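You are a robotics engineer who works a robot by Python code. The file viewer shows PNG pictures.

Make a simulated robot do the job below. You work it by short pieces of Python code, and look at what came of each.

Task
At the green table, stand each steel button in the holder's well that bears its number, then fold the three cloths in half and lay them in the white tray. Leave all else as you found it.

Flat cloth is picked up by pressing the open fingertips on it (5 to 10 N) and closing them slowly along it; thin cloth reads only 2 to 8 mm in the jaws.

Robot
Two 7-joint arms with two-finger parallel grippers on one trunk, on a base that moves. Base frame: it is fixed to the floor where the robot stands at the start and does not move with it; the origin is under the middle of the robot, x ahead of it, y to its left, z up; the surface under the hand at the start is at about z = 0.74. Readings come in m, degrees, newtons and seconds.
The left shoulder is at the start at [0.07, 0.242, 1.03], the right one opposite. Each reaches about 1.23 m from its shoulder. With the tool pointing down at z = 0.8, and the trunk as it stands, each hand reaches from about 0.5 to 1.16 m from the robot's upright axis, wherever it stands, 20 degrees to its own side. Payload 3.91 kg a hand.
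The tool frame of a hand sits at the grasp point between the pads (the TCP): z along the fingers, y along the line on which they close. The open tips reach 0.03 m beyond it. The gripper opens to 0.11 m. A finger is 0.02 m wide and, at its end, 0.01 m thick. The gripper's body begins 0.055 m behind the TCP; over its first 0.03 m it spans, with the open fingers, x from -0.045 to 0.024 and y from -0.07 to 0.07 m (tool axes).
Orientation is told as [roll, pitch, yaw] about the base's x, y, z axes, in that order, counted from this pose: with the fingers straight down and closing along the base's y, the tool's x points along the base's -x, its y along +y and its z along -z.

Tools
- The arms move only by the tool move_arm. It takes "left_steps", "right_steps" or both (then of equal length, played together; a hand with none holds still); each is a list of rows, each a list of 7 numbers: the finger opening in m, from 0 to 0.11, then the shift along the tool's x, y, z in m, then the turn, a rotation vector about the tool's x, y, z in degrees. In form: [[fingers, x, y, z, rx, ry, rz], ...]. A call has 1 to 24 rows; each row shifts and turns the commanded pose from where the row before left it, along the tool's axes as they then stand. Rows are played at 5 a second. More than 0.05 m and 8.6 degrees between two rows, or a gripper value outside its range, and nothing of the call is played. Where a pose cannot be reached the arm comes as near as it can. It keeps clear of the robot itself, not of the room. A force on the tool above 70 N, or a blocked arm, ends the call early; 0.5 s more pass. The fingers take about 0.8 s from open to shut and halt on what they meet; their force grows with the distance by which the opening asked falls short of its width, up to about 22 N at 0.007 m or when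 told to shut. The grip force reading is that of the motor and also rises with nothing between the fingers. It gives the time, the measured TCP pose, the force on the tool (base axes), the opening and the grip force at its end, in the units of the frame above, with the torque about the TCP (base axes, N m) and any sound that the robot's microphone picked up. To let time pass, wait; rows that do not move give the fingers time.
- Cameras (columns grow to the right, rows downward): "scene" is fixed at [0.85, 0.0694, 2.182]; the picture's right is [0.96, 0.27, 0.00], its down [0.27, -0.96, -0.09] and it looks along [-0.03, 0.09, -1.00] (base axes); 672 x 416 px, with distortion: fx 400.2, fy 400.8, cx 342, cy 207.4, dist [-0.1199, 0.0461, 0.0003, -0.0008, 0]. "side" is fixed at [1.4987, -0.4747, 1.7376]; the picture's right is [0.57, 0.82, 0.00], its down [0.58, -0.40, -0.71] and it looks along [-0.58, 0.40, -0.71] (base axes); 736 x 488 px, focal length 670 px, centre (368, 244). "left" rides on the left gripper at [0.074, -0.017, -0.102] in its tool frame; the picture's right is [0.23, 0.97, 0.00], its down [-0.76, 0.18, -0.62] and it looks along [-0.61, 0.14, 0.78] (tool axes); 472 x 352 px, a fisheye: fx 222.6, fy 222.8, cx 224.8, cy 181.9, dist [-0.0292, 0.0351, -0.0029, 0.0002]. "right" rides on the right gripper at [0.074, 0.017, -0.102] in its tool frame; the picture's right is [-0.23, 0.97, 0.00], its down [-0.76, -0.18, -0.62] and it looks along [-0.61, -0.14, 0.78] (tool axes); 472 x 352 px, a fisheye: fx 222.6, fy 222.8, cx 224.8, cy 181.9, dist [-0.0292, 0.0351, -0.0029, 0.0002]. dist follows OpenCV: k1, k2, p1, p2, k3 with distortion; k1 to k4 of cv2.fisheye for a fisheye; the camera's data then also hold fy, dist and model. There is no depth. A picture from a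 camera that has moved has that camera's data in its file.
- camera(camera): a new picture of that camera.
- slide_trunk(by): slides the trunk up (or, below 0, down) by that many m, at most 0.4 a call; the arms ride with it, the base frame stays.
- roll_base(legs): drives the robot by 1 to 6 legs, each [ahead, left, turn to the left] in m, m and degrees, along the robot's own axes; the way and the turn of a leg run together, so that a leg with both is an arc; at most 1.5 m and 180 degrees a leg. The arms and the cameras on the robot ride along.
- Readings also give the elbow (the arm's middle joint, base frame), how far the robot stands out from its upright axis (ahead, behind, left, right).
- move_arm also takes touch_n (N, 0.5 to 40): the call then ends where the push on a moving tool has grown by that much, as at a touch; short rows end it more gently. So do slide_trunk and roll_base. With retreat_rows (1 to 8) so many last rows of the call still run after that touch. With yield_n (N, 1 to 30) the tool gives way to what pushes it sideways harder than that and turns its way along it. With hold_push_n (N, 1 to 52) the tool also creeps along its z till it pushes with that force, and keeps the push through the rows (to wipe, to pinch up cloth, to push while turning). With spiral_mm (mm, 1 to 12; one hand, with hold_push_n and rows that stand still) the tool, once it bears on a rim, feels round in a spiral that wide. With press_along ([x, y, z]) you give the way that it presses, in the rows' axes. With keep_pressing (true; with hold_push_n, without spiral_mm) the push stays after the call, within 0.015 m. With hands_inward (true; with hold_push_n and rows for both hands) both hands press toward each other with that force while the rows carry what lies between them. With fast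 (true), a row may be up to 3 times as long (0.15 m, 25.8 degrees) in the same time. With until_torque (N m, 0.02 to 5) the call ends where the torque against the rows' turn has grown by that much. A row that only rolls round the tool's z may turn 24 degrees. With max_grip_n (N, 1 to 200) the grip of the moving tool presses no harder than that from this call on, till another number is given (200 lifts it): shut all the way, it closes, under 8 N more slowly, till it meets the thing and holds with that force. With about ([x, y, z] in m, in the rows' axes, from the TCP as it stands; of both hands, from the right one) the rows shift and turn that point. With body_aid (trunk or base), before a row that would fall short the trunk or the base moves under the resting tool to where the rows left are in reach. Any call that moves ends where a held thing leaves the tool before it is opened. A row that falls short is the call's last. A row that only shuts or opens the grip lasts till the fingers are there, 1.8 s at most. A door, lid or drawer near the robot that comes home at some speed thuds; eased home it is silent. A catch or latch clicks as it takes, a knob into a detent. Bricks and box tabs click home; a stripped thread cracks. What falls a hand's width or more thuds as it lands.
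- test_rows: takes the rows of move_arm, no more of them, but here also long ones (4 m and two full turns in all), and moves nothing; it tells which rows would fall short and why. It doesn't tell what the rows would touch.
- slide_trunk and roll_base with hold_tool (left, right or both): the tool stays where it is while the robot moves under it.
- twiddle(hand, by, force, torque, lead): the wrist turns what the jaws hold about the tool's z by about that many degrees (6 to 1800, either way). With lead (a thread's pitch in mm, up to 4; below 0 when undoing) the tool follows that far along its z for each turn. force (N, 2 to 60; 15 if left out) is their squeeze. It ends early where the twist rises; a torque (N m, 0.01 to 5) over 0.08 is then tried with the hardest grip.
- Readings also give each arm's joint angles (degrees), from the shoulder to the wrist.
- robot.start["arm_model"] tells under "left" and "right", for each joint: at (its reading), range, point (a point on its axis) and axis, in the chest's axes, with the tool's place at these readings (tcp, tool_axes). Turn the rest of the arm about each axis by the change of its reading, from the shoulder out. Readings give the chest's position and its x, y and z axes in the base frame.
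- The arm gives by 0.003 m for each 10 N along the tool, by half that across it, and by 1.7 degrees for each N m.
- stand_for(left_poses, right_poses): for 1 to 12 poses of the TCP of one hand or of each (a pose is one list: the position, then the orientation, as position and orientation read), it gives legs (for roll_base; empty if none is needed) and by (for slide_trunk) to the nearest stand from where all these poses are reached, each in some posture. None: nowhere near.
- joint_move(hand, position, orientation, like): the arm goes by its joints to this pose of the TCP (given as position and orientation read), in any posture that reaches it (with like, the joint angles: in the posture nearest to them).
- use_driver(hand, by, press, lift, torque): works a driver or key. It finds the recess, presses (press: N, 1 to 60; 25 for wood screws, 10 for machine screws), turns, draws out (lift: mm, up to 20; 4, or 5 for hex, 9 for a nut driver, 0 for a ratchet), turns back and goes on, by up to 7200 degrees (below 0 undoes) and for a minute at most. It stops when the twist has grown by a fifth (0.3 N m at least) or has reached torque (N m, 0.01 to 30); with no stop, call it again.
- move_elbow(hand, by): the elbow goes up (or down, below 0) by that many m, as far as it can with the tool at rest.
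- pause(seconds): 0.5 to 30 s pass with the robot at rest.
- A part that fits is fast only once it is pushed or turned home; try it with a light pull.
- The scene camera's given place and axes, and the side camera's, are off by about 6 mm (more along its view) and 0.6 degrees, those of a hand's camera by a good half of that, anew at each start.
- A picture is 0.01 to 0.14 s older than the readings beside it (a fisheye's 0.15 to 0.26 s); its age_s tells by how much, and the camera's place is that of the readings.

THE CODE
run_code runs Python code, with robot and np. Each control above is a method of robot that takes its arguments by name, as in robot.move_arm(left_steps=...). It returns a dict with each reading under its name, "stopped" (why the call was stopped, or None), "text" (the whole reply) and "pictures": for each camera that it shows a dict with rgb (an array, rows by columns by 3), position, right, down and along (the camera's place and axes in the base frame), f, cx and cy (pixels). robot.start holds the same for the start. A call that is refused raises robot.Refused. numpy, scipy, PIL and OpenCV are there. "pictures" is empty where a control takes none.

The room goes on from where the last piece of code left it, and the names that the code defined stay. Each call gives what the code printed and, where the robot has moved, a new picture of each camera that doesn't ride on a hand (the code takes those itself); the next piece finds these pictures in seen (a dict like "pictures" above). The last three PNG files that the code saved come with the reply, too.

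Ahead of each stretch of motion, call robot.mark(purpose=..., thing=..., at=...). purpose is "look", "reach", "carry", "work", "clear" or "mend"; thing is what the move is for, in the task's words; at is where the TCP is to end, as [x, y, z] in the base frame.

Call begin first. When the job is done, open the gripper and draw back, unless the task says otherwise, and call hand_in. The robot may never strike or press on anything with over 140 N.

Request:
begin()

```text
The code runs in /workdir/runs/start0.
clock: 0.0
left_position: [0.5748, 0.4349, 0.9225]
left_orientation: [0.0, 0.1, 0.0]
left_ft_force: [0.0, 0.0, 0.0]
left_torque: [0.0, 0.0, 0.0]
left_finger_gap: 0.11
left_grasp_force: 0.0
left_joint angles: [92.3, 79.7, -81.4, 126.2, 96.4, -98.3, 47.0]
left_elbow: [0.203, 0.768, 1.041]
right_position: [0.7383, -0.0495, 0.9943]
right_orientation: [-0.1, 0.0, 0.1]
right_ft_force: [0.0, 0.0, 0.0]
right_torque: [0.0, 0.0, 0.0]
right_finger_gap: 0.11
right_grasp_force: 0.0
right_joint angles: [101.7, 33.3, -87.4, 103.4, -78.7, 96.2, -109.2]
right_elbow: [0.532, -0.509, 1.128]
trunk travel left (down, up): [-0.475, 0.465]
robot x, y, heading: [0.0009, -0.0004, -0.1]
stands out: [0.79, 0.27, 0.86, 0.58]
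chest position: [0.0087, 0.0027, 1.0295]
chest axes: [[1.0, -0.0001, -0.0084], [0.0001, 1.0, -0.0026], [0.0084, 0.0026, 1.0]]
at 0 s; pictures: scene, side
```

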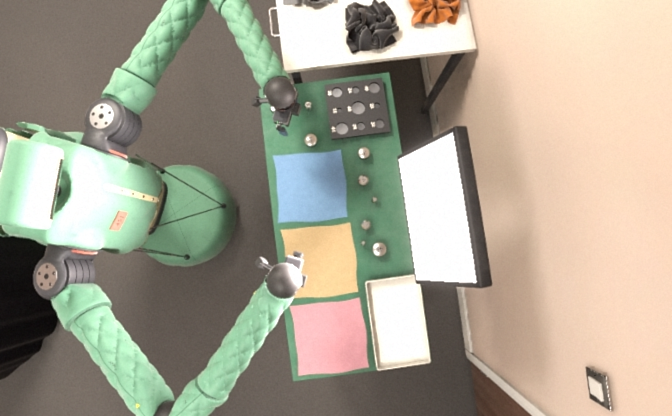

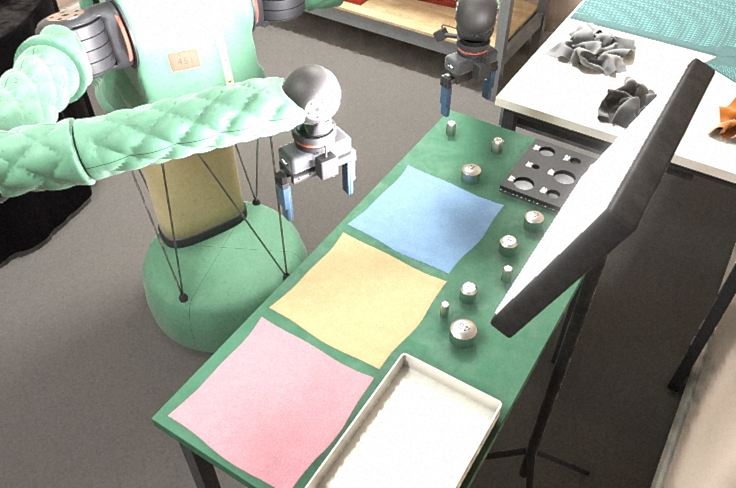

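```python
import numpy as np, cv2
from PIL import Image
print(robot.start.keys())
print({k:(v if k!='rgb' else v.shape) for k,v in robot.start['pictures']['scene'].items()})
print({k:(v if k!='rgb' else v.shape) for k,v in robot.start['pictures']['side'].items()})
print(robot.start['arm_model'])
def save(img,name,scale=1,box=None):
    if box is not None:
        img=img[box[1]:box[3],box[0]:box[2]]
    im=cv2.resize(img,None,fx=scale,fy=scale,interpolation=cv2.INTER_CUBIC)
    Image.fromarray(im).save(name)
P={}
for c in ['left','right']:
    r=robot.camera(camera=c); P[c]=r['pictures'][c]
    print({k:(v if k!='rgb' else v.shape) for k,v in P[c].items()})
    save(P[c]['rgb'],c+'.png',2.5)
save(robot.start['pictures']['scene']['rgb'],'sc.png',5,(240,60,440,280))
```

```text
dict_keys(['stopped', 'text', 'clock', 'left_position', 'left_orientation', 'left_ft_force', 'left_torque', 'left_finger_gap', 'left_grasp_force', 'left_joint angles', 'left_elbow', 'right_position', 'right_orientation', 'right_ft_force', 'right_torque', 'right_finger_gap', 'right_grasp_force', 'right_joint angles', 'right_elbow', 'trunk travel left (down, up)', 'robot x, y, heading', 'stands out', 'chest position', 'chest axes', 'pictures', 'arm_model'])
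{'position': array([0.85  , 0.0694, 2.182 ]), 'right': array([0.9632, 0.2687, 0.    ]), 'down': array([ 0.2676, -0.959 , -0.0939]), 'along': array([-0.0252,  0.0905, -0.9956]), 'f': 400.2, 'cx': 342.0, 'cy': 207.4, 'fy': 400.8, 'dist': array([-0.1199,  0.0461,  0.0003, -0.0008,  0.    ]), 'model': 'radial', 'age_s': 0.027, 'rgb': (416, 672, 3)}
{'position': array([ 1.4987, -0.4747,  1.7376]), 'right': array([0.5717, 0.8204, 0.    ]), 'down': array([ 0.5795, -0.4039, -0.7078]), 'along': array([-0.5807,  0.4047, -0.7064]), 'f': 670.4, 'cx': 368.0, 'cy': 244.0, 'age_s': 0.036, 'rgb': (488, 736, 3)}
{'left': {'at': [92.31, 79.69, -81.43, 126.21, 96.4, -98.29, 47.02], 'range': [[-66.0, 170.0], [-23.0, 147.0], [-147.0, 147.0], [2.0, 144.0], [-164.0, 164.0], [-115.0, 115.0], [-172.0, 172.0]], 'point': [[0.0613, 0.1532, 0.0017], [0.0613, 0.2398, 0.0019], [0.0903, 0.3995, 0.0037], [0.1938, 0.7653, 0.0152], [0.3278, 0.6752, 0.044], [0.5561, 0.4293, 0.0954], [0.5569, 0.4295, 0.0404]], 'axis': [[0.0, -1.0, -0.0026], [-0.0487, -0.0026, 0.9988], [-0.1788, -0.9838, -0.0112], [0.1945, -0.0241, -0.9806], [-0.6726, 0.7244, -0.1513], [-0.7312, -0.682, -0.0145], [-0.0155, -0.0047, 0.9999]], 'slides': [False, False, False, False, False, False, False], 'tcp': [0.559, 0.4302, -0.0946], 'tool_axes': [[-0.9999, -0.0004, -0.0155], [-0.0004, 1.0, 0.0046], [0.0155, 0.0047, -0.9999]]}, 'right': {'at': [101.71, 33.31, -87.44, 103.36, -78.74, 96.17, -109.18], 'range': [[-66.0, 170.0], [-23.0, 147.0], [-147.0, 147.0], [2.0, 144.0], [-164.0, 164.0], [-115.0, 115.0], [-172.0, 172.0]], 'point': [[0.0613, -0.1585, 0.0009], [0.0613, -0.2452, 0.0006], [0.1938, -0.3343, 0.029], [0.5226, -0.5114, 0.1014], [0.6084, -0.3741, 0.1277], [0.7183, -0.0554, 0.1674], [0.7192, -0.0551, 0.1124]], 'axis': [[0.0, -1.0, -0.0026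], [0.2113, 0.0025, -0.9774], [0.8169, -0.5496, 0.1752], [-0.235, -0.0398, 0.9712], [0.3237, 0.9389, 0.1168], [-0.9447, 0.3275, -0.0141], [0.0164, 0.0042, -0.9999]], 'slides': [False, False, False, False, False, False, False], 'tcp': [0.7214, -0.0546, -0.0226], 'tool_axes': [[-0.9999, -0.0011, -0.0164], [-0.0012, 1.0, 0.0042], [0.0164, 0.0042, -0.9999]]}}
{'position': array([0.5011, 0.4182, 1.0244]), 'right': array([-2.273e-01,  9.738e-01, -5.000e-04]), 'down': array([0.7622, 0.1782, 0.6223]), 'along': array([ 0.6061,  0.1411, -0.7827]), 'f': 222.6, 'cx': 224.8, 'cy': 181.9, 'fy': 222.8, 'dist': array([-0.0292,  0.0351, -0.0029,  0.0002]), 'model': 'fisheye', 'age_s': 0.173, 'rgb': (352, 472, 3)}
{'position': array([ 0.6658, -0.0326,  1.0948]), 'right': array([ 0.2262,  0.9741, -0.0011]), 'down': array([ 0.7619, -0.1762,  0.6233]), 'along': array([ 0.607 , -0.1418, -0.7819]), 'f': 222.6, 'cx': 224.8, 'cy': 181.9, 'fy': 222.8, 'dist': array([-0.0292,  0.0351, -0.0029,  0.0002]), 'model': 'fisheye', 'age_s': 0.19, 'rgb': (352, 472, 3)}
at 0 s; pictures: left.png, right.png, sc.png
```

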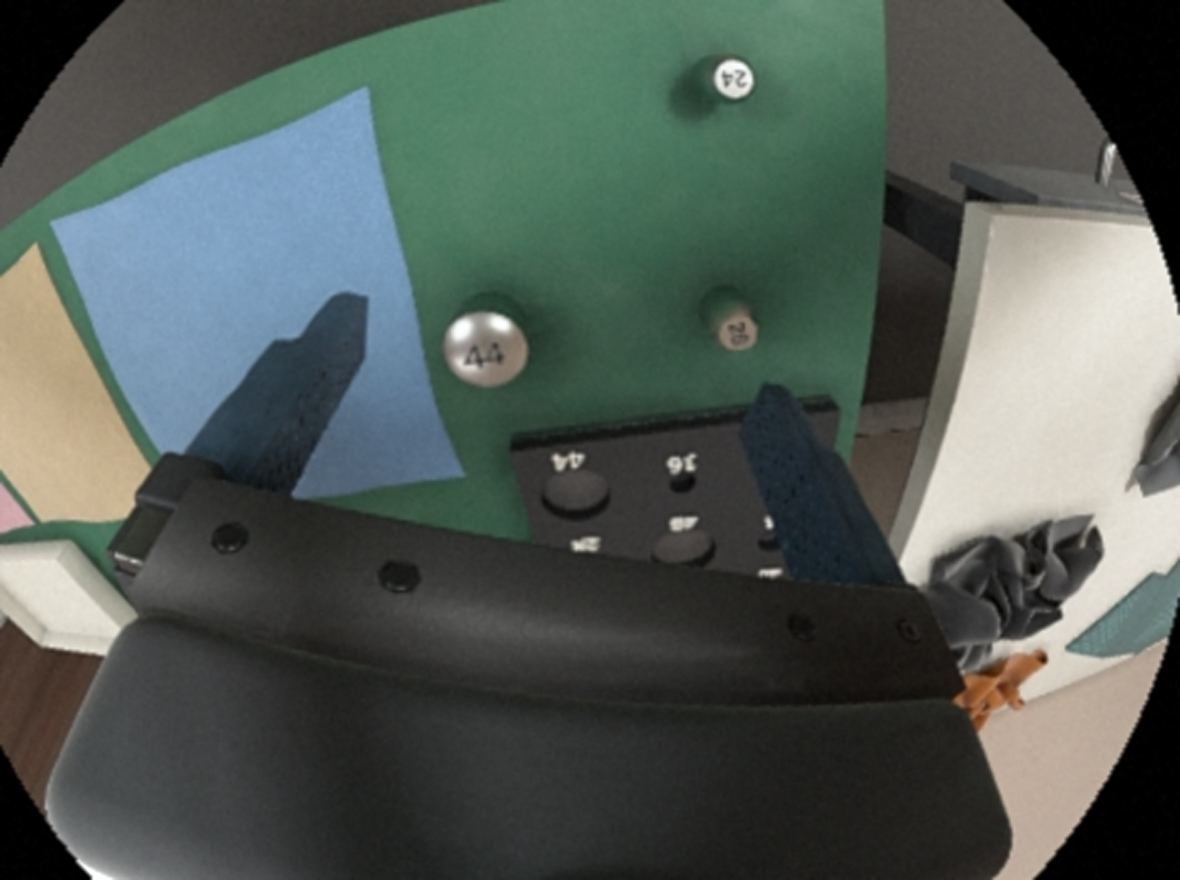

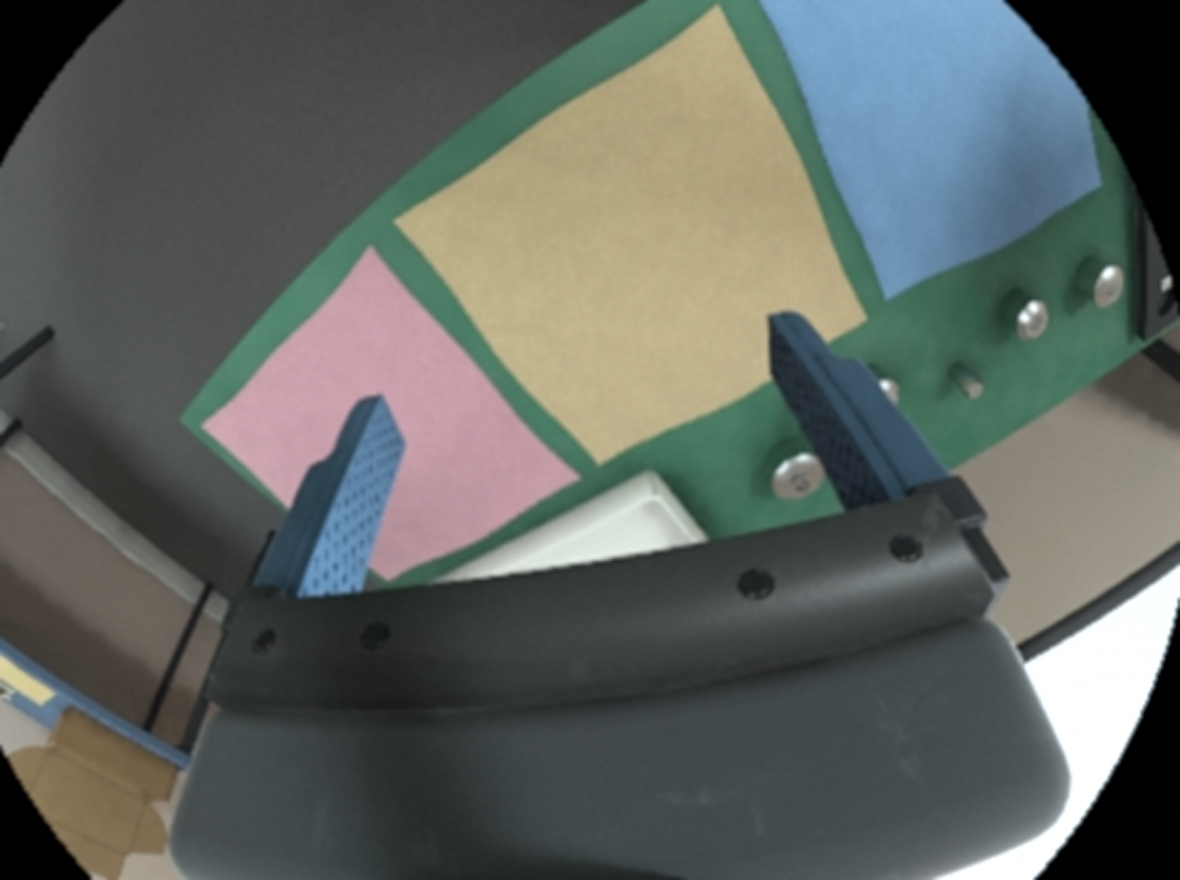

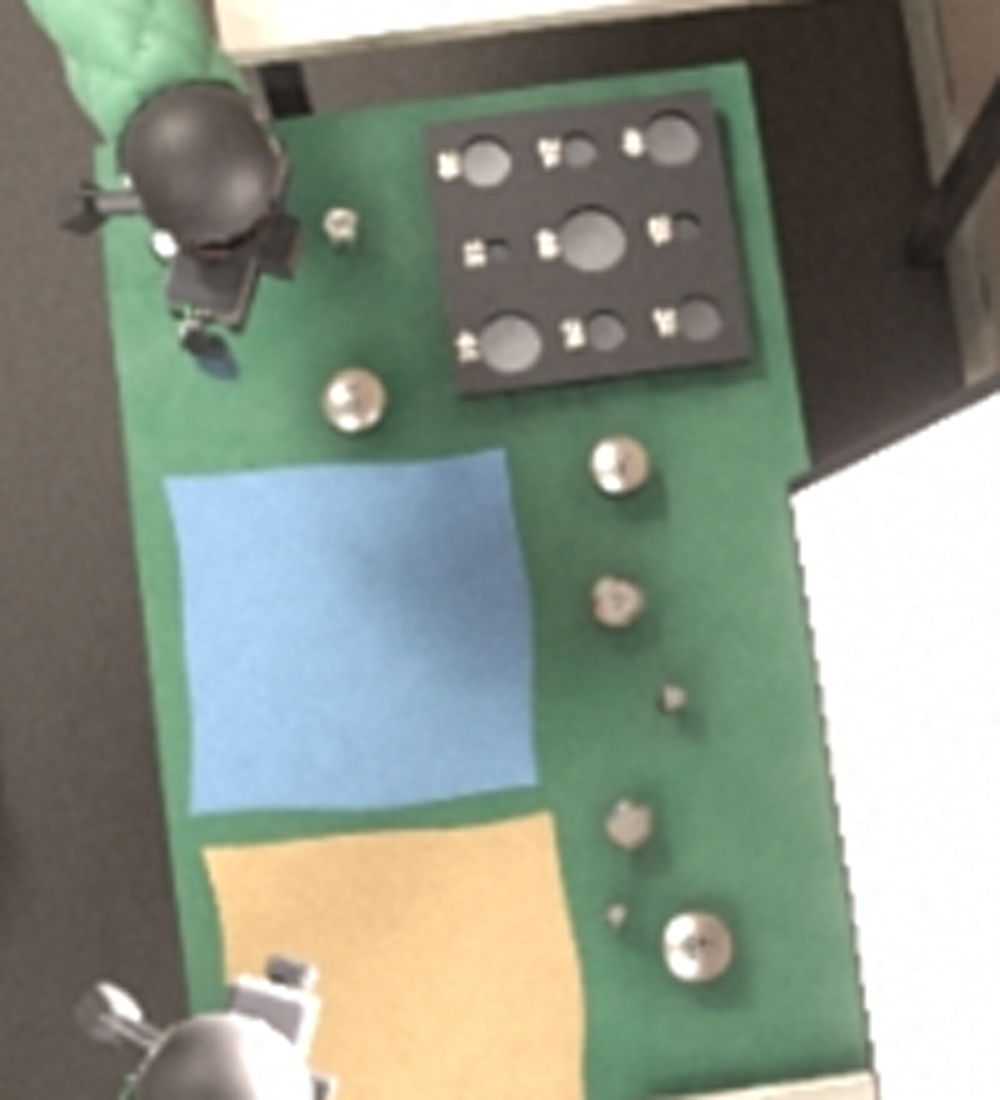

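```python
from scipy.spatial.transform import Rotation as Rot
def grab(c,n=6):
    ims=[]
    for i in range(n):
        p=robot.camera(camera=c)['pictures'][c]; ims.append(p['rgb'].astype(np.float32))
    p=dict(p); p['rgb']=np.clip(np.mean(ims,0)+0.5,0,255).astype(np.uint8); return p
def Rc(p):
    R=np.stack([p['right'],p['down'],p['along']],1).astype(float)
    U,S,V=np.linalg.svd(R); return U@V
def Kc(p): return np.array([[p['f'],0,p['cx']],[0,p.get('fy',p['f']),p['cy']],[0,0,1.]])
def proj(p,X):
    X=np.atleast_2d(np.array(X,float)); Y=(X-p['position'])@Rc(p)
    m=p.get('model')
    if m=='fisheye':
        r=np.hypot(Y[:,0],Y[:,1])+1e-12; th=np.arctan2(r,Y[:,2]); k=p['dist']
        td=th*(1+k[0]*th**2+k[1]*th**4+k[2]*th**6+k[3]*th**8)
        x=Y[:,0]/r*td; y=Y[:,1]/r*td
    else:
        x=Y[:,0]/Y[:,2]; y=Y[:,1]/Y[:,2]
        if m=='radial':
            k1,k2,p1,p2,k3=p['dist']; r2=x*x+y*y; s=1+k1*r2+k2*r2**2+k3*r2**3
            x,y=x*s+2*p1*x*y+p2*(r2+2*x*x), y*s+p1*(r2+2*y*y)+2*p2*x*y
    return np.stack([p['f']*x+p['cx'],p.get('fy',p['f'])*y+p['cy']],1)
def ray(p,uv):
    uv=np.atleast_2d(np.array(uv,float)); m=p.get('model')
    x=(uv[:,0]-p['cx'])/p['f']; y=(uv[:,1]-p['cy'])/p.get('fy',p['f'])
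    if m=='fisheye':
        td=np.hypot(x,y)+1e-12; th=td.copy(); k=p['dist']
        for i in range(20):
            f=th*(1+k[0]*th**2+k[1]*th**4+k[2]*th**6+k[3]*th**8)-td
            th-=f/(1+3*k[0]*th**2+5*k[1]*th**4+7*k[2]*th**6+9*k[3]*th**8)
        d=np.stack([x/td*np.sin(th),y/td*np.sin(th),np.cos(th)],1)
    else:
        if m=='radial':
            q=cv2.undistortPointsIter(uv.reshape(-1,1,2),Kc(p),np.array(p['dist']),None,None,(3,50,1e-10)).reshape(-1,2); x,y=q[:,0],q[:,1]
        d=np.stack([x,y,np.ones_like(x)],1); d/=np.linalg.norm(d,axis=1)[:,None]
    return d@Rc(p).T
def onz(p,uv,z):
    d=ray(p,uv); t=(z-p['position'][2])/d[:,2]; return p['position']+d*t[:,None]
def tri(obs):
    A=np.zeros((3,3));b=np.zeros(3)
    for p,uv in obs:
        d=ray(p,uv)[0]; M=np.eye(3)-np.outer(d,d); A+=M; b+=M@p['position']
    X=np.linalg.solve(A,b)
    return X,[np.round(proj(p,X)[0]-uv,1) for p,uv in obs]
def ortho(p,x0,x1,y0,y1,z,res=0.001):
    # picture: right = +x, down = -y
    xs=np.arange(x0,x1,res); ys=np.arange(y1,y0,-res)
    X,Y=np.meshgrid(xs,ys); uv=proj(p,np.stack([X.ravel(),Y.ravel(),np.full(X.size,z)],1))
    return cv2.remap(p['rgb'],uv[:,0].reshape(X.shape).astype(np.float32),uv[:,1].reshape(X.shape).astype(np.float32),cv2.INTER_CUBIC)
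S0={c:grab(c,10) for c in ['scene','side','left','right']}
save(S0['scene']['rgb'],'a.png',8,(290,70,410,165))
save(S0['side']['rgb'],'b.png',5,(410,100,620,360))
save(S0['side']['rgb'],'c.png',2)
print(robot.camera(camera='scene')['text'])
```

```text
taken
at 0 s; pictures: a.png, b.png, c.png
```

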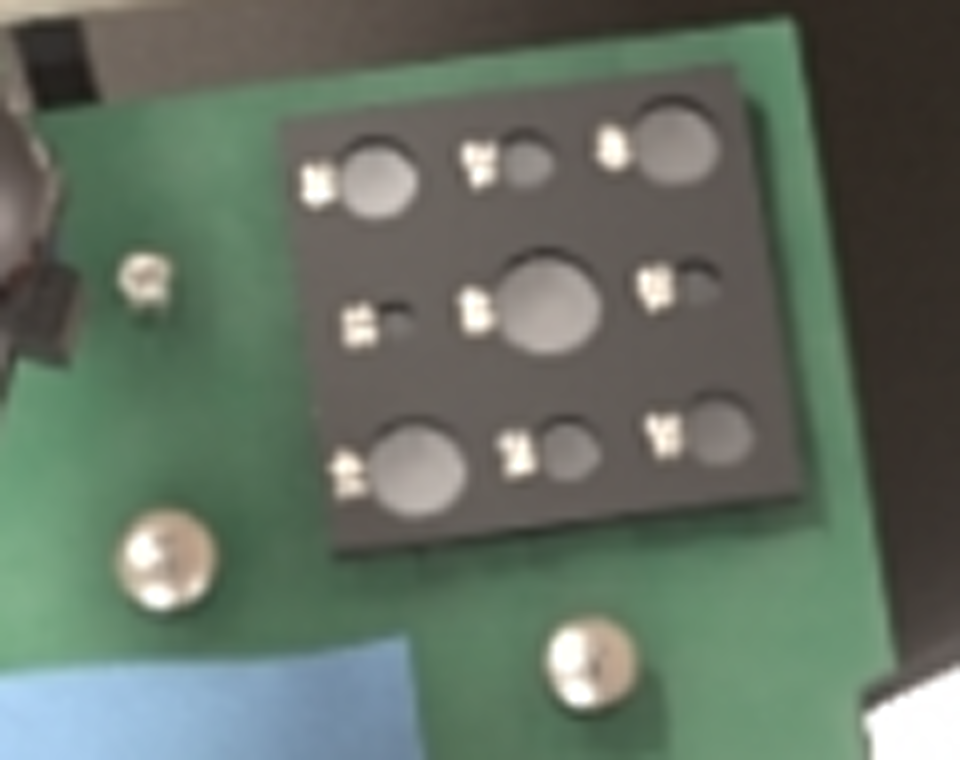

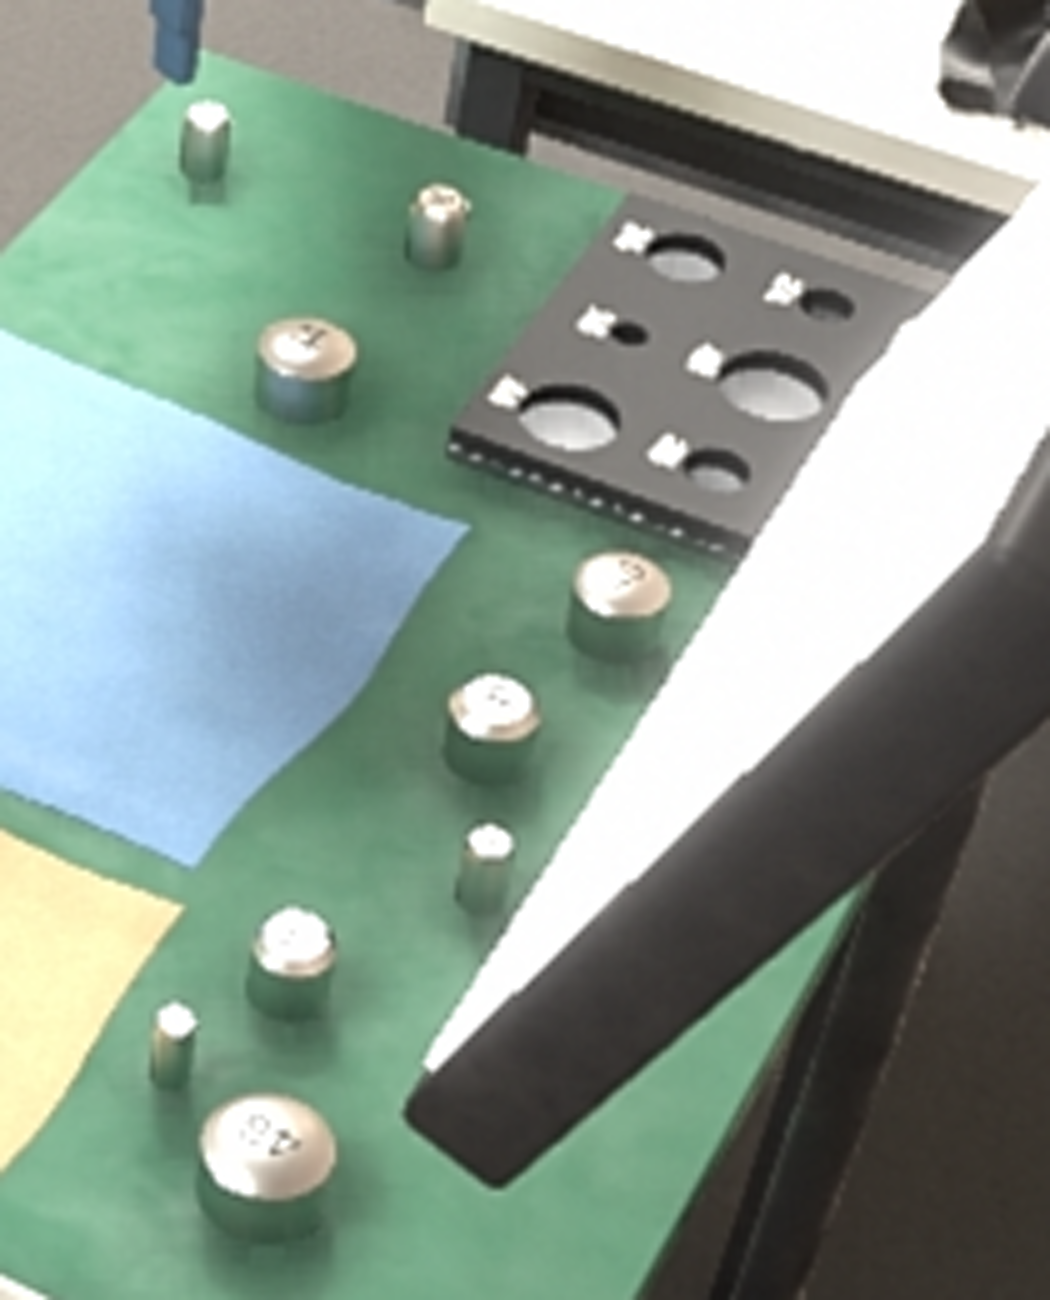

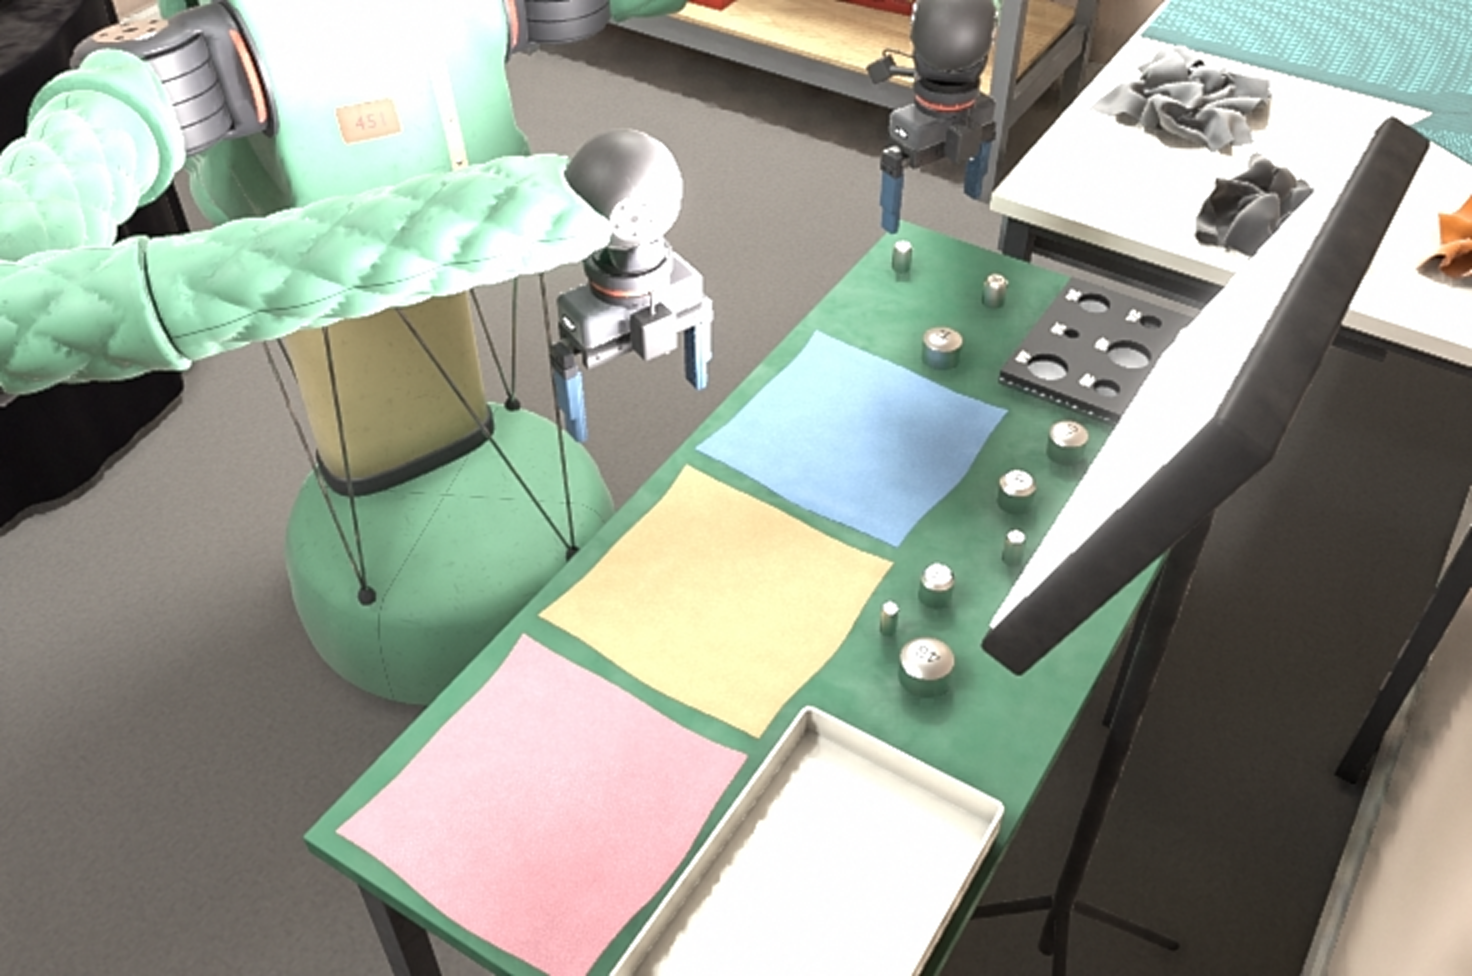

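```python
save(S0['scene']['rgb'],'a.png',5,(270,200,500,390))
save(S0['scene']['rgb'],'b.png',5,(300,60,500,300))
save(S0['left']['rgb'],'c.png',5,(160,0,380,250))
```

```text
at 0 s; pictures: a.png, b.png, c.png
```

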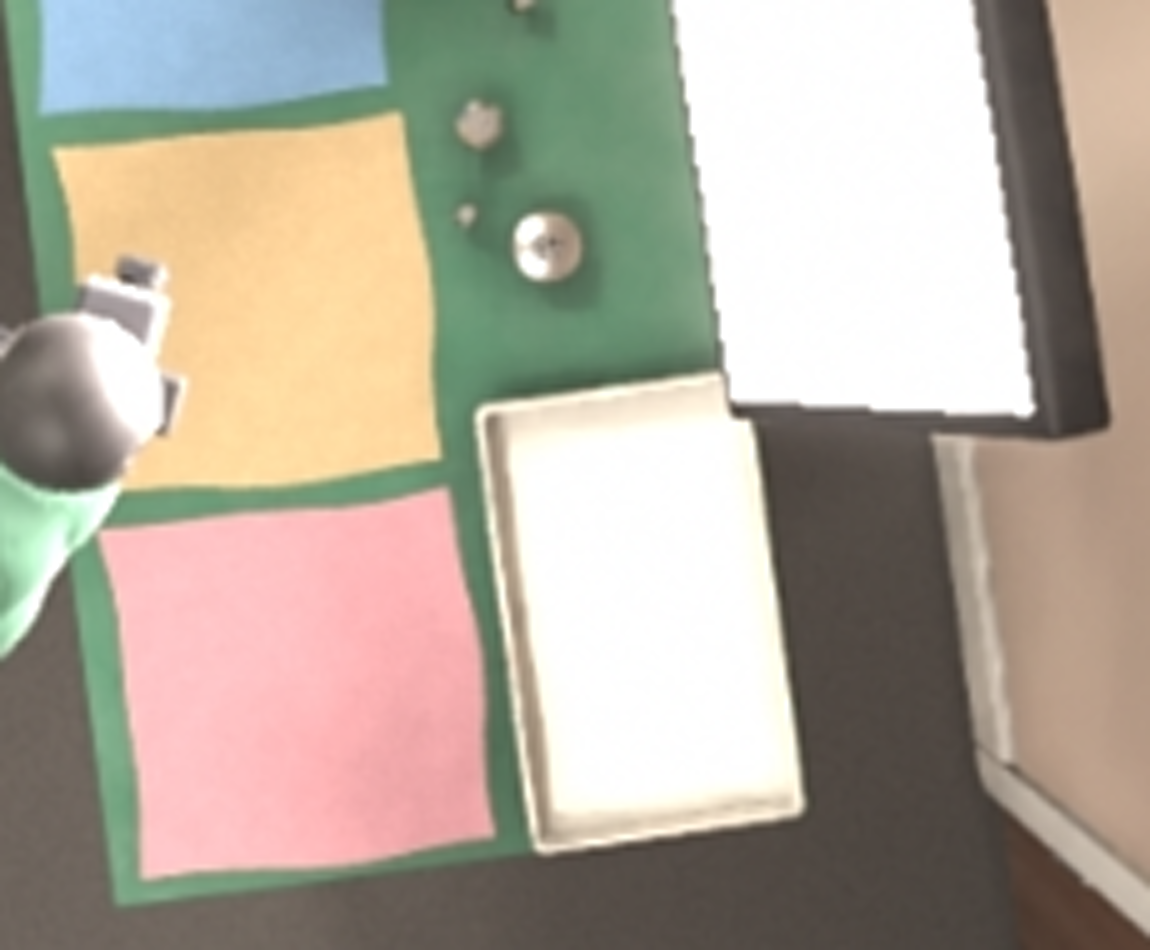

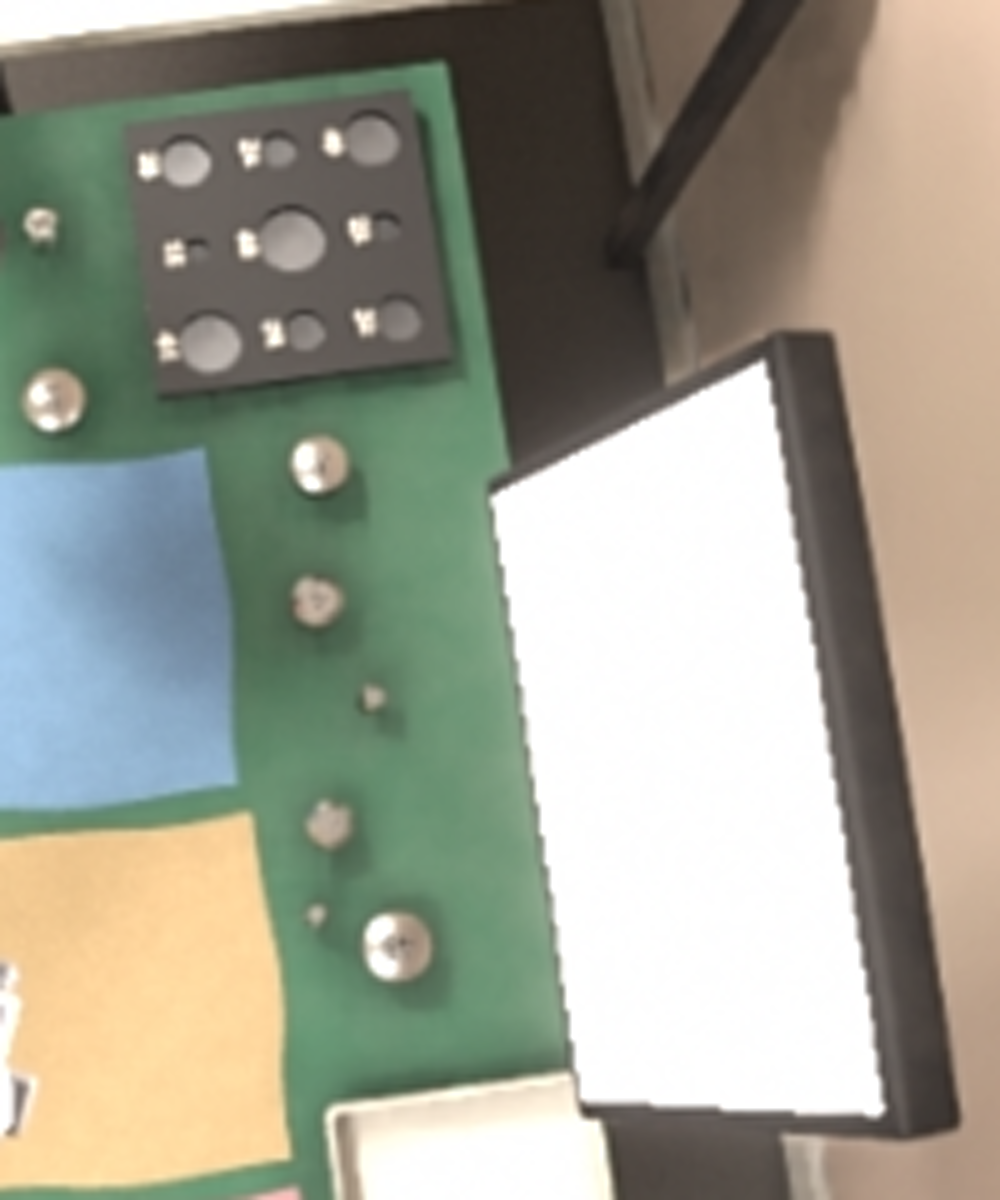

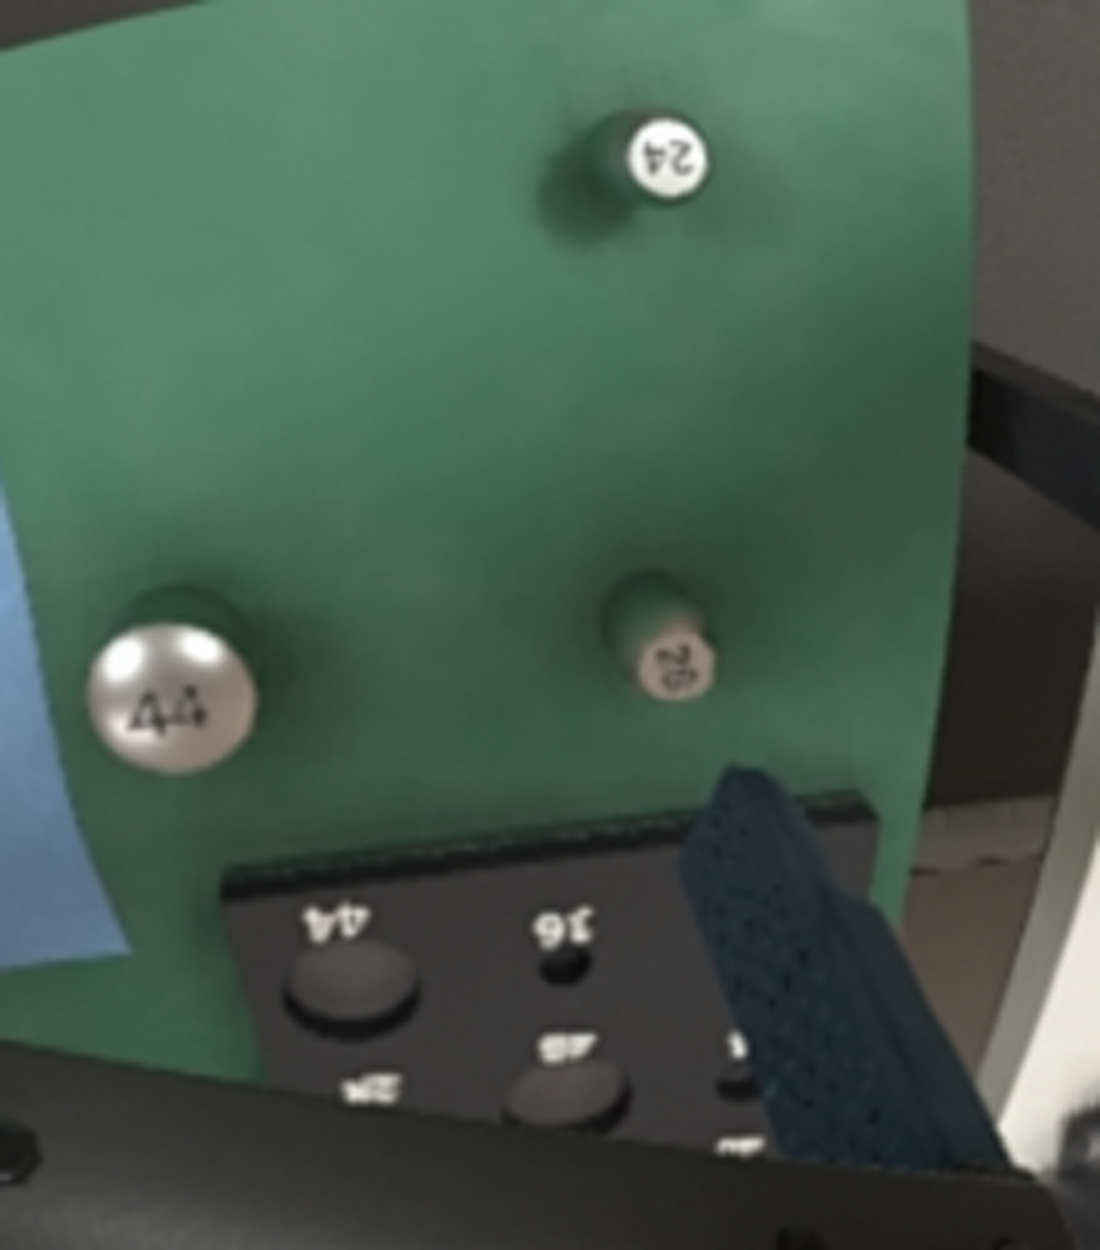

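```python
from scipy.optimize import least_squares
def px(u,v,s,x0=0,y0=0): return np.array([(u+.5)/s-.5+x0,(v+.5)/s-.5+y0])
scA=lambda u,v:px(u,v,5,240,60); scB=lambda u,v:px(u,v,5,270,200); scC=lambda u,v:px(u,v,5,300,60); scD=lambda u,v:px(u,v,8,290,70)
sd=lambda u,v:px(u,v,2); sdB=lambda u,v:px(u,v,5,410,100); hd=lambda u,v:px(u,v,2.5); lf=lambda u,v:px(u,v,5,160,0)
OBS={
'b_np':dict(scene=scA(164,478),side=sd(817,331),left=hd(368,87)),
'b_fp':dict(scene=scA(505,447),side=sdB(471,526),left=lf(134,951),right=hd(1101,183)),
'b_fm':dict(scene=scA(538,783),side=sdB(196,868),right=hd(886,300)),
'b_nm':dict(scene=scA(190,815),side=sd(696,448),left=hd(51,221)),
'y_np':dict(scene=scB(52,148),side=sd(687,465),left=hd(37,242),right=hd(718,5)),
'y_fp':dict(scene=scB(402,111),side=sdB(185,907),right=hd(867,318)),
'y_fm':dict(scene=scB(442,459),side=sd(758,738),right=hd(598,465)),
'y_nm':dict(side=sd(539,615),right=hd(393,221)),
'p_np':dict(scene=scB(99,531),side=sd(525,634),right=hd(371,246)),
'p_fp':dict(scene=scB(448,486),side=sd(747,755),right=hd(581,478)),
'p_nm':dict(scene=scB(140,880),side=sd(336,832),right=hd(201,427)),
'p_fm':dict(scene=scB(495,836),right=hd(387,581)),
't_nm':dict(scene=scB(116,906),side=sd(304,837),right=hd(180,417)),
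'w44':dict(scene=scD(416,466),side=sdB(568,417),left=lf(352,988)),
'w16':dict(scene=scD(395,319),side=sdB(628,333),left=lf(565,967)),
'w48':dict(scene=scD(548,301),side=sdB(772,385),left=lf(567,1097)),
'w36':dict(scene=scD(378,177),side=sdB(685,257)),
'w24':dict(scene=scD(525,158),side=sdB(826,305)),
'w28':dict(scene=scD(568,448),side=sdB(716,470)),
'B44':dict(scene=scD(166,559),side=sdB(306,350),left=lf(172,697)),
'B26':dict(scene=scD(146,279),side=sdB(439,203),left=lf(675,664)),
'B24':dict(side=sdB(207,116),left=lf(667,158)),
'Ba':dict(scene=scC(320,464),side=sdB(622,585),right=hd(1107,285)),
'Bb':dict(scene=scC(317,601),side=sdB(494,704),right=hd(1032,318)),
'Bc':dict(scene=scC(372,696),side=sdB(489,841),right=hd(973,388)),
'Bd':dict(scene=scC(329,823),side=sdB(295,937)),
'Be':dict(scene=scC(316,914),side=sdB(177,1020)),
'Bf':dict(scene=scC(398,946),side=sdB(268,1145),right=hd(797,476)),
'tray_np':dict(scene=scB(477,408),side=sd(808,707),right=hd(651,472)),
'lamp_lm':dict(scene=scC(577,1117),side=sd(983,645)),
'lamp_um':dict(scene=scC(905,1138),side=sd(1216,420)),
'lamp_up':dict(scene=scC(776,334),side=sd(1393,118)),
}
def adj(p,d):
    q=dict(p); R=Rot.from_rotvec(d[3:]).as_matrix()@Rc(p); q['position']=p['position']+d[:3]
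    q['right'],q['down'],q['along']=R[:,0],R[:,1],R[:,2]; return q
names=list(OBS); cams=['scene','side','left','right']
X0=np.array([tri([(S0[c],uv) for c,uv in OBS[n].items()])[0] for n in names])
flat=[i for i,n in enumerate(names) if n[:2] in('b_','y_','p_')]
def res(v):
    D=v[:24].reshape(4,6); zt=v[24]; X=v[25:].reshape(-1,3); r=[]
    C={c:adj(S0[c],D[i]) for i,c in enumerate(cams)}
    for i,n in enumerate(names):
        for c,uv in OBS[n].items(): r+=list((proj(C[c],X[i])[0]-uv)/(0.4 if n[:2]!='la' else 2))
    for i,c in enumerate(cams):
        s=1 if i<2 else .55
        r+=list(D[i,:3]/(0.005*s))+list(D[i,3:]/(np.radians(.5)*s))
    r+=list((X[flat,2]-zt)/0.001)
    return np.array(r)
sol=least_squares(res,np.r_[np.zeros(24),.74,X0.ravel()],loss='soft_l1',x_scale=0.001)
D=sol.x[:24].reshape(4,6); X=sol.x[25:].reshape(-1,3); PT=dict(zip(names,X))
print('zt',sol.x[24],'cost',sol.cost)
for i,c in enumerate(cams): print(c,np.round(D[i,:3]*1000,1),np.round(np.degrees(D[i,3:]),2))
C0={c:adj(S0[c],D[i]) for i,c in enumerate(cams)}
for n,x0 in zip(names,X0): print(n,np.round(PT[n],4),np.round(x0,4),{c:np.round(proj(C0[c],PT[n])[0]-uv,1).tolist() for c,uv in OBS[n].items()})
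```

```text
zt 0.7397936200700602 cost 30.924488845575503
scene [ 0.4  1.4 -1.6] [ 0.15 -0.17 -0.27]
side [ 6.2 -1.9 -5.7] [ 0.01  0.14 -0.02]
left [ 1.2  0.2 -0.3] [ 0.12 -0.28  0.51]
right [-5.  -0.   2.7] [ 0.26  0.1  -0.1 ]
b_np [0.521  0.3242 0.7395] [0.517  0.322  0.7423] {'scene': [0.1, -0.1], 'side': [-0.2, -0.1], 'left': [0.0, 0.1]}
b_fp [0.7566 0.4128 0.7397] [0.7544 0.4087 0.7415] {'scene': [-0.0, -0.2], 'side': [-0.1, -0.1], 'left': [-0.0, -0.0], 'right': [-0.1, 0.2]}
b_fm [0.8461 0.1796 0.7396] [0.8439 0.1745 0.748 ] {'scene': [0.2, 0.2], 'side': [0.0, -0.2], 'right': [-0.1, -0.0]}
b_nm [0.6093 0.0921 0.7402] [0.6045 0.0898 0.7425] {'scene': [0.1, -0.3], 'side': [-0.3, 0.1], 'left': [0.1, 0.0]}
y_np [0.6255 0.0712 0.7396] [0.6234 0.0683 0.7418] {'scene': [0.5, -0.1], 'side': [0.2, -0.1], 'left': [-0.1, -0.0], 'right': [-0.2, -0.1]}
y_fp [0.8599 0.1627 0.7394] [0.8579 0.158  0.7477] {'scene': [-0.1, 0.1], 'side': [0.1, -0.2], 'right': [-0.2, 0.1]}
y_fm [ 0.9531 -0.0699  0.74  ] [ 0.9502 -0.0709  0.7484] {'scene': [-0.1, 0.3], 'side': [0.1, 0.0], 'right': [-0.0, -0.1]}
y_nm [ 0.7182 -0.1604  0.74  ] [ 0.7209 -0.1594  0.7503] {'side': [-0.0, 0.1], 'right': [0.1, -0.0]}
p_np [ 0.7304 -0.1822  0.7395] [ 0.7312 -0.183   0.749 ] {'scene': [-0.1, -0.3], 'side': [0.0, -0.1], 'right': [-0.1, 0.2]}
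p_fp [ 0.9627 -0.0873  0.7403] [ 0.9595 -0.0881  0.7489] {'scene': [0.0, 0.3], 'side': [0.7, -0.0], 'right': [-0.4, -0.4]}
p_nm [ 0.8273 -0.4132  0.7398] [ 0.8268 -0.4123  0.7468] {'scene': [0.6, 0.2], 'side': [0.0, -0.1], 'right': [-0.1, -0.2]}
p_fm [ 1.0598 -0.3171  0.74  ] [ 1.0579 -0.3166  0.7458] {'scene': [-0.0, 0.2], 'right': [0.2, -0.1]}
t_nm [ 0.8133 -0.4368  0.735 ] [ 0.8138 -0.4362  0.7419] {'scene': [-0.0, -0.2], 'side': [0.0, 0.1], 'right': [-0.1, 0.0]}
w44 [0.7402 0.485  0.7568] [0.7353 0.4817 0.7607] {'scene': [-0.1, 0.1], 'side': [0.1, -0.0], 'left': [0.0, 0.0]}
w16 [0.7133 0.5493 0.759 ] [0.7085 0.5452 0.7635] {'scene': [0.1, 0.1], 'side': [0.1, -0.1], 'left': [-0.0, -0.1]}
w48 [0.7771 0.5775 0.7556] [0.7725 0.5733 0.7598] {'scene': [-0.3, 0.1], 'side': [-0.2, 0.5], 'left': [0.3, 0.4]}
w36 [0.6866 0.6139 0.7583] [0.6829 0.6088 0.7647] {'scene': [-0.1, 0.1], 'side': [0.1, -0.0]}
w24 [0.7504 0.6419 0.7574] [0.7462 0.6367 0.7638] {'scene': [0.1, -0.0], 'side': [-0.0, 0.0]}
w28 [0.8053 0.5121 0.7575] [0.8014 0.5074 0.7644] {'scene': [-0.0, 0.0], 'side': [0.0, -0.0]}
B44 [0.6433 0.4111 0.766 ] [0.6389 0.4083 0.7701] {'scene': [-0.0, -0.0], 'side': [0.0, -0.0], 'left': [-0.0, -0.0]}
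B26 [0.5987 0.5348 0.7708] [0.5951 0.5298 0.7767] {'scene': [-0.0, -0.2], 'side': [0.3, -0.1], 'left': [-0.2, -0.1]}
B24 [0.4791 0.4888 0.7712] [0.4779 0.487  0.7771] {'side': [0.0, -0.0], 'left': [-0.0, -0.0]}
Ba [0.8415 0.4159 0.7657] [0.8396 0.4099 0.7706] {'scene': [-0.1, -0.0], 'side': [0.0, 0.0], 'right': [-0.0, 0.0]}
Bb [0.8647 0.3192 0.7671] [0.8627 0.3131 0.7735] {'scene': [-0.2, -0.3], 'side': [-0.1, 0.2], 'right': [0.1, 0.2]}
Bc [0.9221 0.2617 0.7707] [0.9189 0.2567 0.7768] {'scene': [0.3, 0.3], 'side': [-0.1, 0.1], 'right': [0.4, -0.1]}
Bd [0.9152 0.1678 0.7687] [0.9117 0.1644 0.7766] {'scene': [0.1, -0.1], 'side': [-0.1, -0.0]}
Be [0.9226 0.1032 0.7707] [0.9193 0.1002 0.7789] {'scene': [0.0, -0.0], 'side': [-0.0, -0.0]}
Bf [0.9842 0.0956 0.7655] [0.9807 0.0927 0.7724] {'scene': [-0.2, 0.3], 'side': [0.0, 0.1], 'right': [0.2, -0.0]}
tray_np [ 0.9605 -0.0227  0.7558] [ 0.9594 -0.0272  0.7639] {'scene': [-1.4, -1.4], 'side': [-0.7, 0.5], 'right': [2.5, 0.5]}
lamp_lm [1.1011 0.0237 0.9562] [1.0964 0.0209 0.964 ] {'scene': [0.9, -0.5], 'side': [-0.4, -0.0]}
lamp_um [1.1993 0.0629 1.2298] [1.1948 0.0615 1.2367] {'scene': [-0.1, 0.0], 'side': [0.0, -0.0]}
lamp_up [1.0481 0.4298 1.2285] [1.0429 0.4255 1.2341] {'scene': [1.1, -0.4], 'side': [-0.6, 0.0]}
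at 0 s; pictures: none, as the robot has not moved
```

```python
TH=np.radians(22.6); U=np.array([np.cos(TH),np.sin(TH),0]); V=np.array([-np.sin(TH),np.cos(TH),0]); Z=np.array([0,0,1.])
def W(u,v,z): return u*U+v*V+z*Z
def T(X): X=np.array(X); return np.array([X@U,X@V,X[...,2]]).T
for n in PT: print(n,np.round(T(PT[n]),4))
def orthoT(p,u0,u1,v0,v1,z,res=0.001):
    # picture: up = +u, right = -v (as the robot sees it)
    us=np.arange(u1,u0,-res); vs=np.arange(v1,v0,-res)
    Vv,Uu=np.meshgrid(vs,us); uv=proj(p,Uu.ravel()[:,None]*U+Vv.ravel()[:,None]*V+z*Z)
    return cv2.remap(p['rgb'],uv[:,0].reshape(Uu.shape).astype(np.float32),uv[:,1].reshape(Uu.shape).astype(np.float32),cv2.INTER_CUBIC)
print('white',tri([(C0['scene'],scA(218,58)),(C0['side'],sd(991,203)),(C0['left'],hd(968,203))]))
print(T(tri([(C0['scene'],scA(218,58)),(C0['side'],sd(991,203)),(C0['left'],hd(968,203))])[0]))
print('tray',[np.round(T(onz(C0['scene'],scB(*q),0.77)[0]),3) for q in [(477,408),(750,370),(805,812),(538,855)]])
print(tri([(C0['scene'],scB(481,411)),(C0['side'],sd(808,709)),(C0['right'],hd(651,475))]))
a=np.hstack([orthoT(C0[c],.82,1.06,.11,.37,.757,.0005) for c in ['scene','side','left']])
save(a,'a.png',1)
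save(orthoT(C0['scene'],.5,1.15,-.8,.45,.74,.001),'b.png',1)
save(S0['side']['rgb'],'c.png',10,(430,260,530,360))
```

```text
b_np [0.6056 0.0991 0.7395]
b_fp [0.8571 0.0903 0.7397]
b_fm [ 0.8502 -0.1594  0.7396]
b_nm [ 0.5979 -0.1491  0.7402]
y_np [ 0.6049 -0.1746  0.7396]
y_fp [ 0.8564 -0.1802  0.7394]
y_fm [ 0.8531 -0.4308  0.74  ]
y_nm [ 0.6014 -0.4241  0.74  ]
p_np [ 0.6043 -0.4489  0.7395]
p_fp [ 0.8552 -0.4505  0.7403]
p_nm [ 0.6049 -0.6994  0.7398]
p_fm [ 0.8566 -0.7     0.74  ]
t_nm [ 0.583  -0.7158  0.735 ]
w44 [0.8697 0.1633 0.7568]
w16 [0.8696 0.2331 0.759 ]
w48 [0.9394 0.2345 0.7556]
w36 [0.8698 0.3029 0.7583]
w24 [0.9394 0.3043 0.7574]
w28 [0.9402 0.1633 0.7575]
B44 [0.7519 0.1323 0.766 ]
B26 [0.7582 0.2637 0.7708]
B24 [0.6301 0.2672 0.7712]
Ba [0.9368 0.0606 0.7657]
Bb [ 0.9209 -0.0376  0.7671]
Bc [ 0.9518 -0.1127  0.7707]
Bd [ 0.9094 -0.1968  0.7687]
Be [ 0.8914 -0.2593  0.7707]
Bf [ 0.9454 -0.2899  0.7655]
tray_np [ 0.878  -0.3901  0.7558]
lamp_lm [ 1.0256 -0.4013  0.9562]
lamp_um [ 1.1314 -0.4028  1.2298]
lamp_up [ 1.1328 -0.006   1.2285]
white (array([0.481041  , 0.62994413, 0.78121363]), [array([0.9, 0.4]), array([-0.9,  0.4]), array([ 2.7, -0.4])])
[0.68618655 0.39670905 0.78121363]
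tray [array([ 0.881, -0.394,  0.77 ]), array([ 1.075, -0.394,  0.77 ]), array([ 1.073, -0.704,  0.77 ]), array([ 0.884, -0.707,  0.77 ])]
(array([ 0.96529639, -0.02646426,  0.75672762]), [array([-1.1, -0.6]), array([-0.8,  2. ]), array([1.1, 1.7])])
at 0 s; pictures: a.png, b.png, c.png
```

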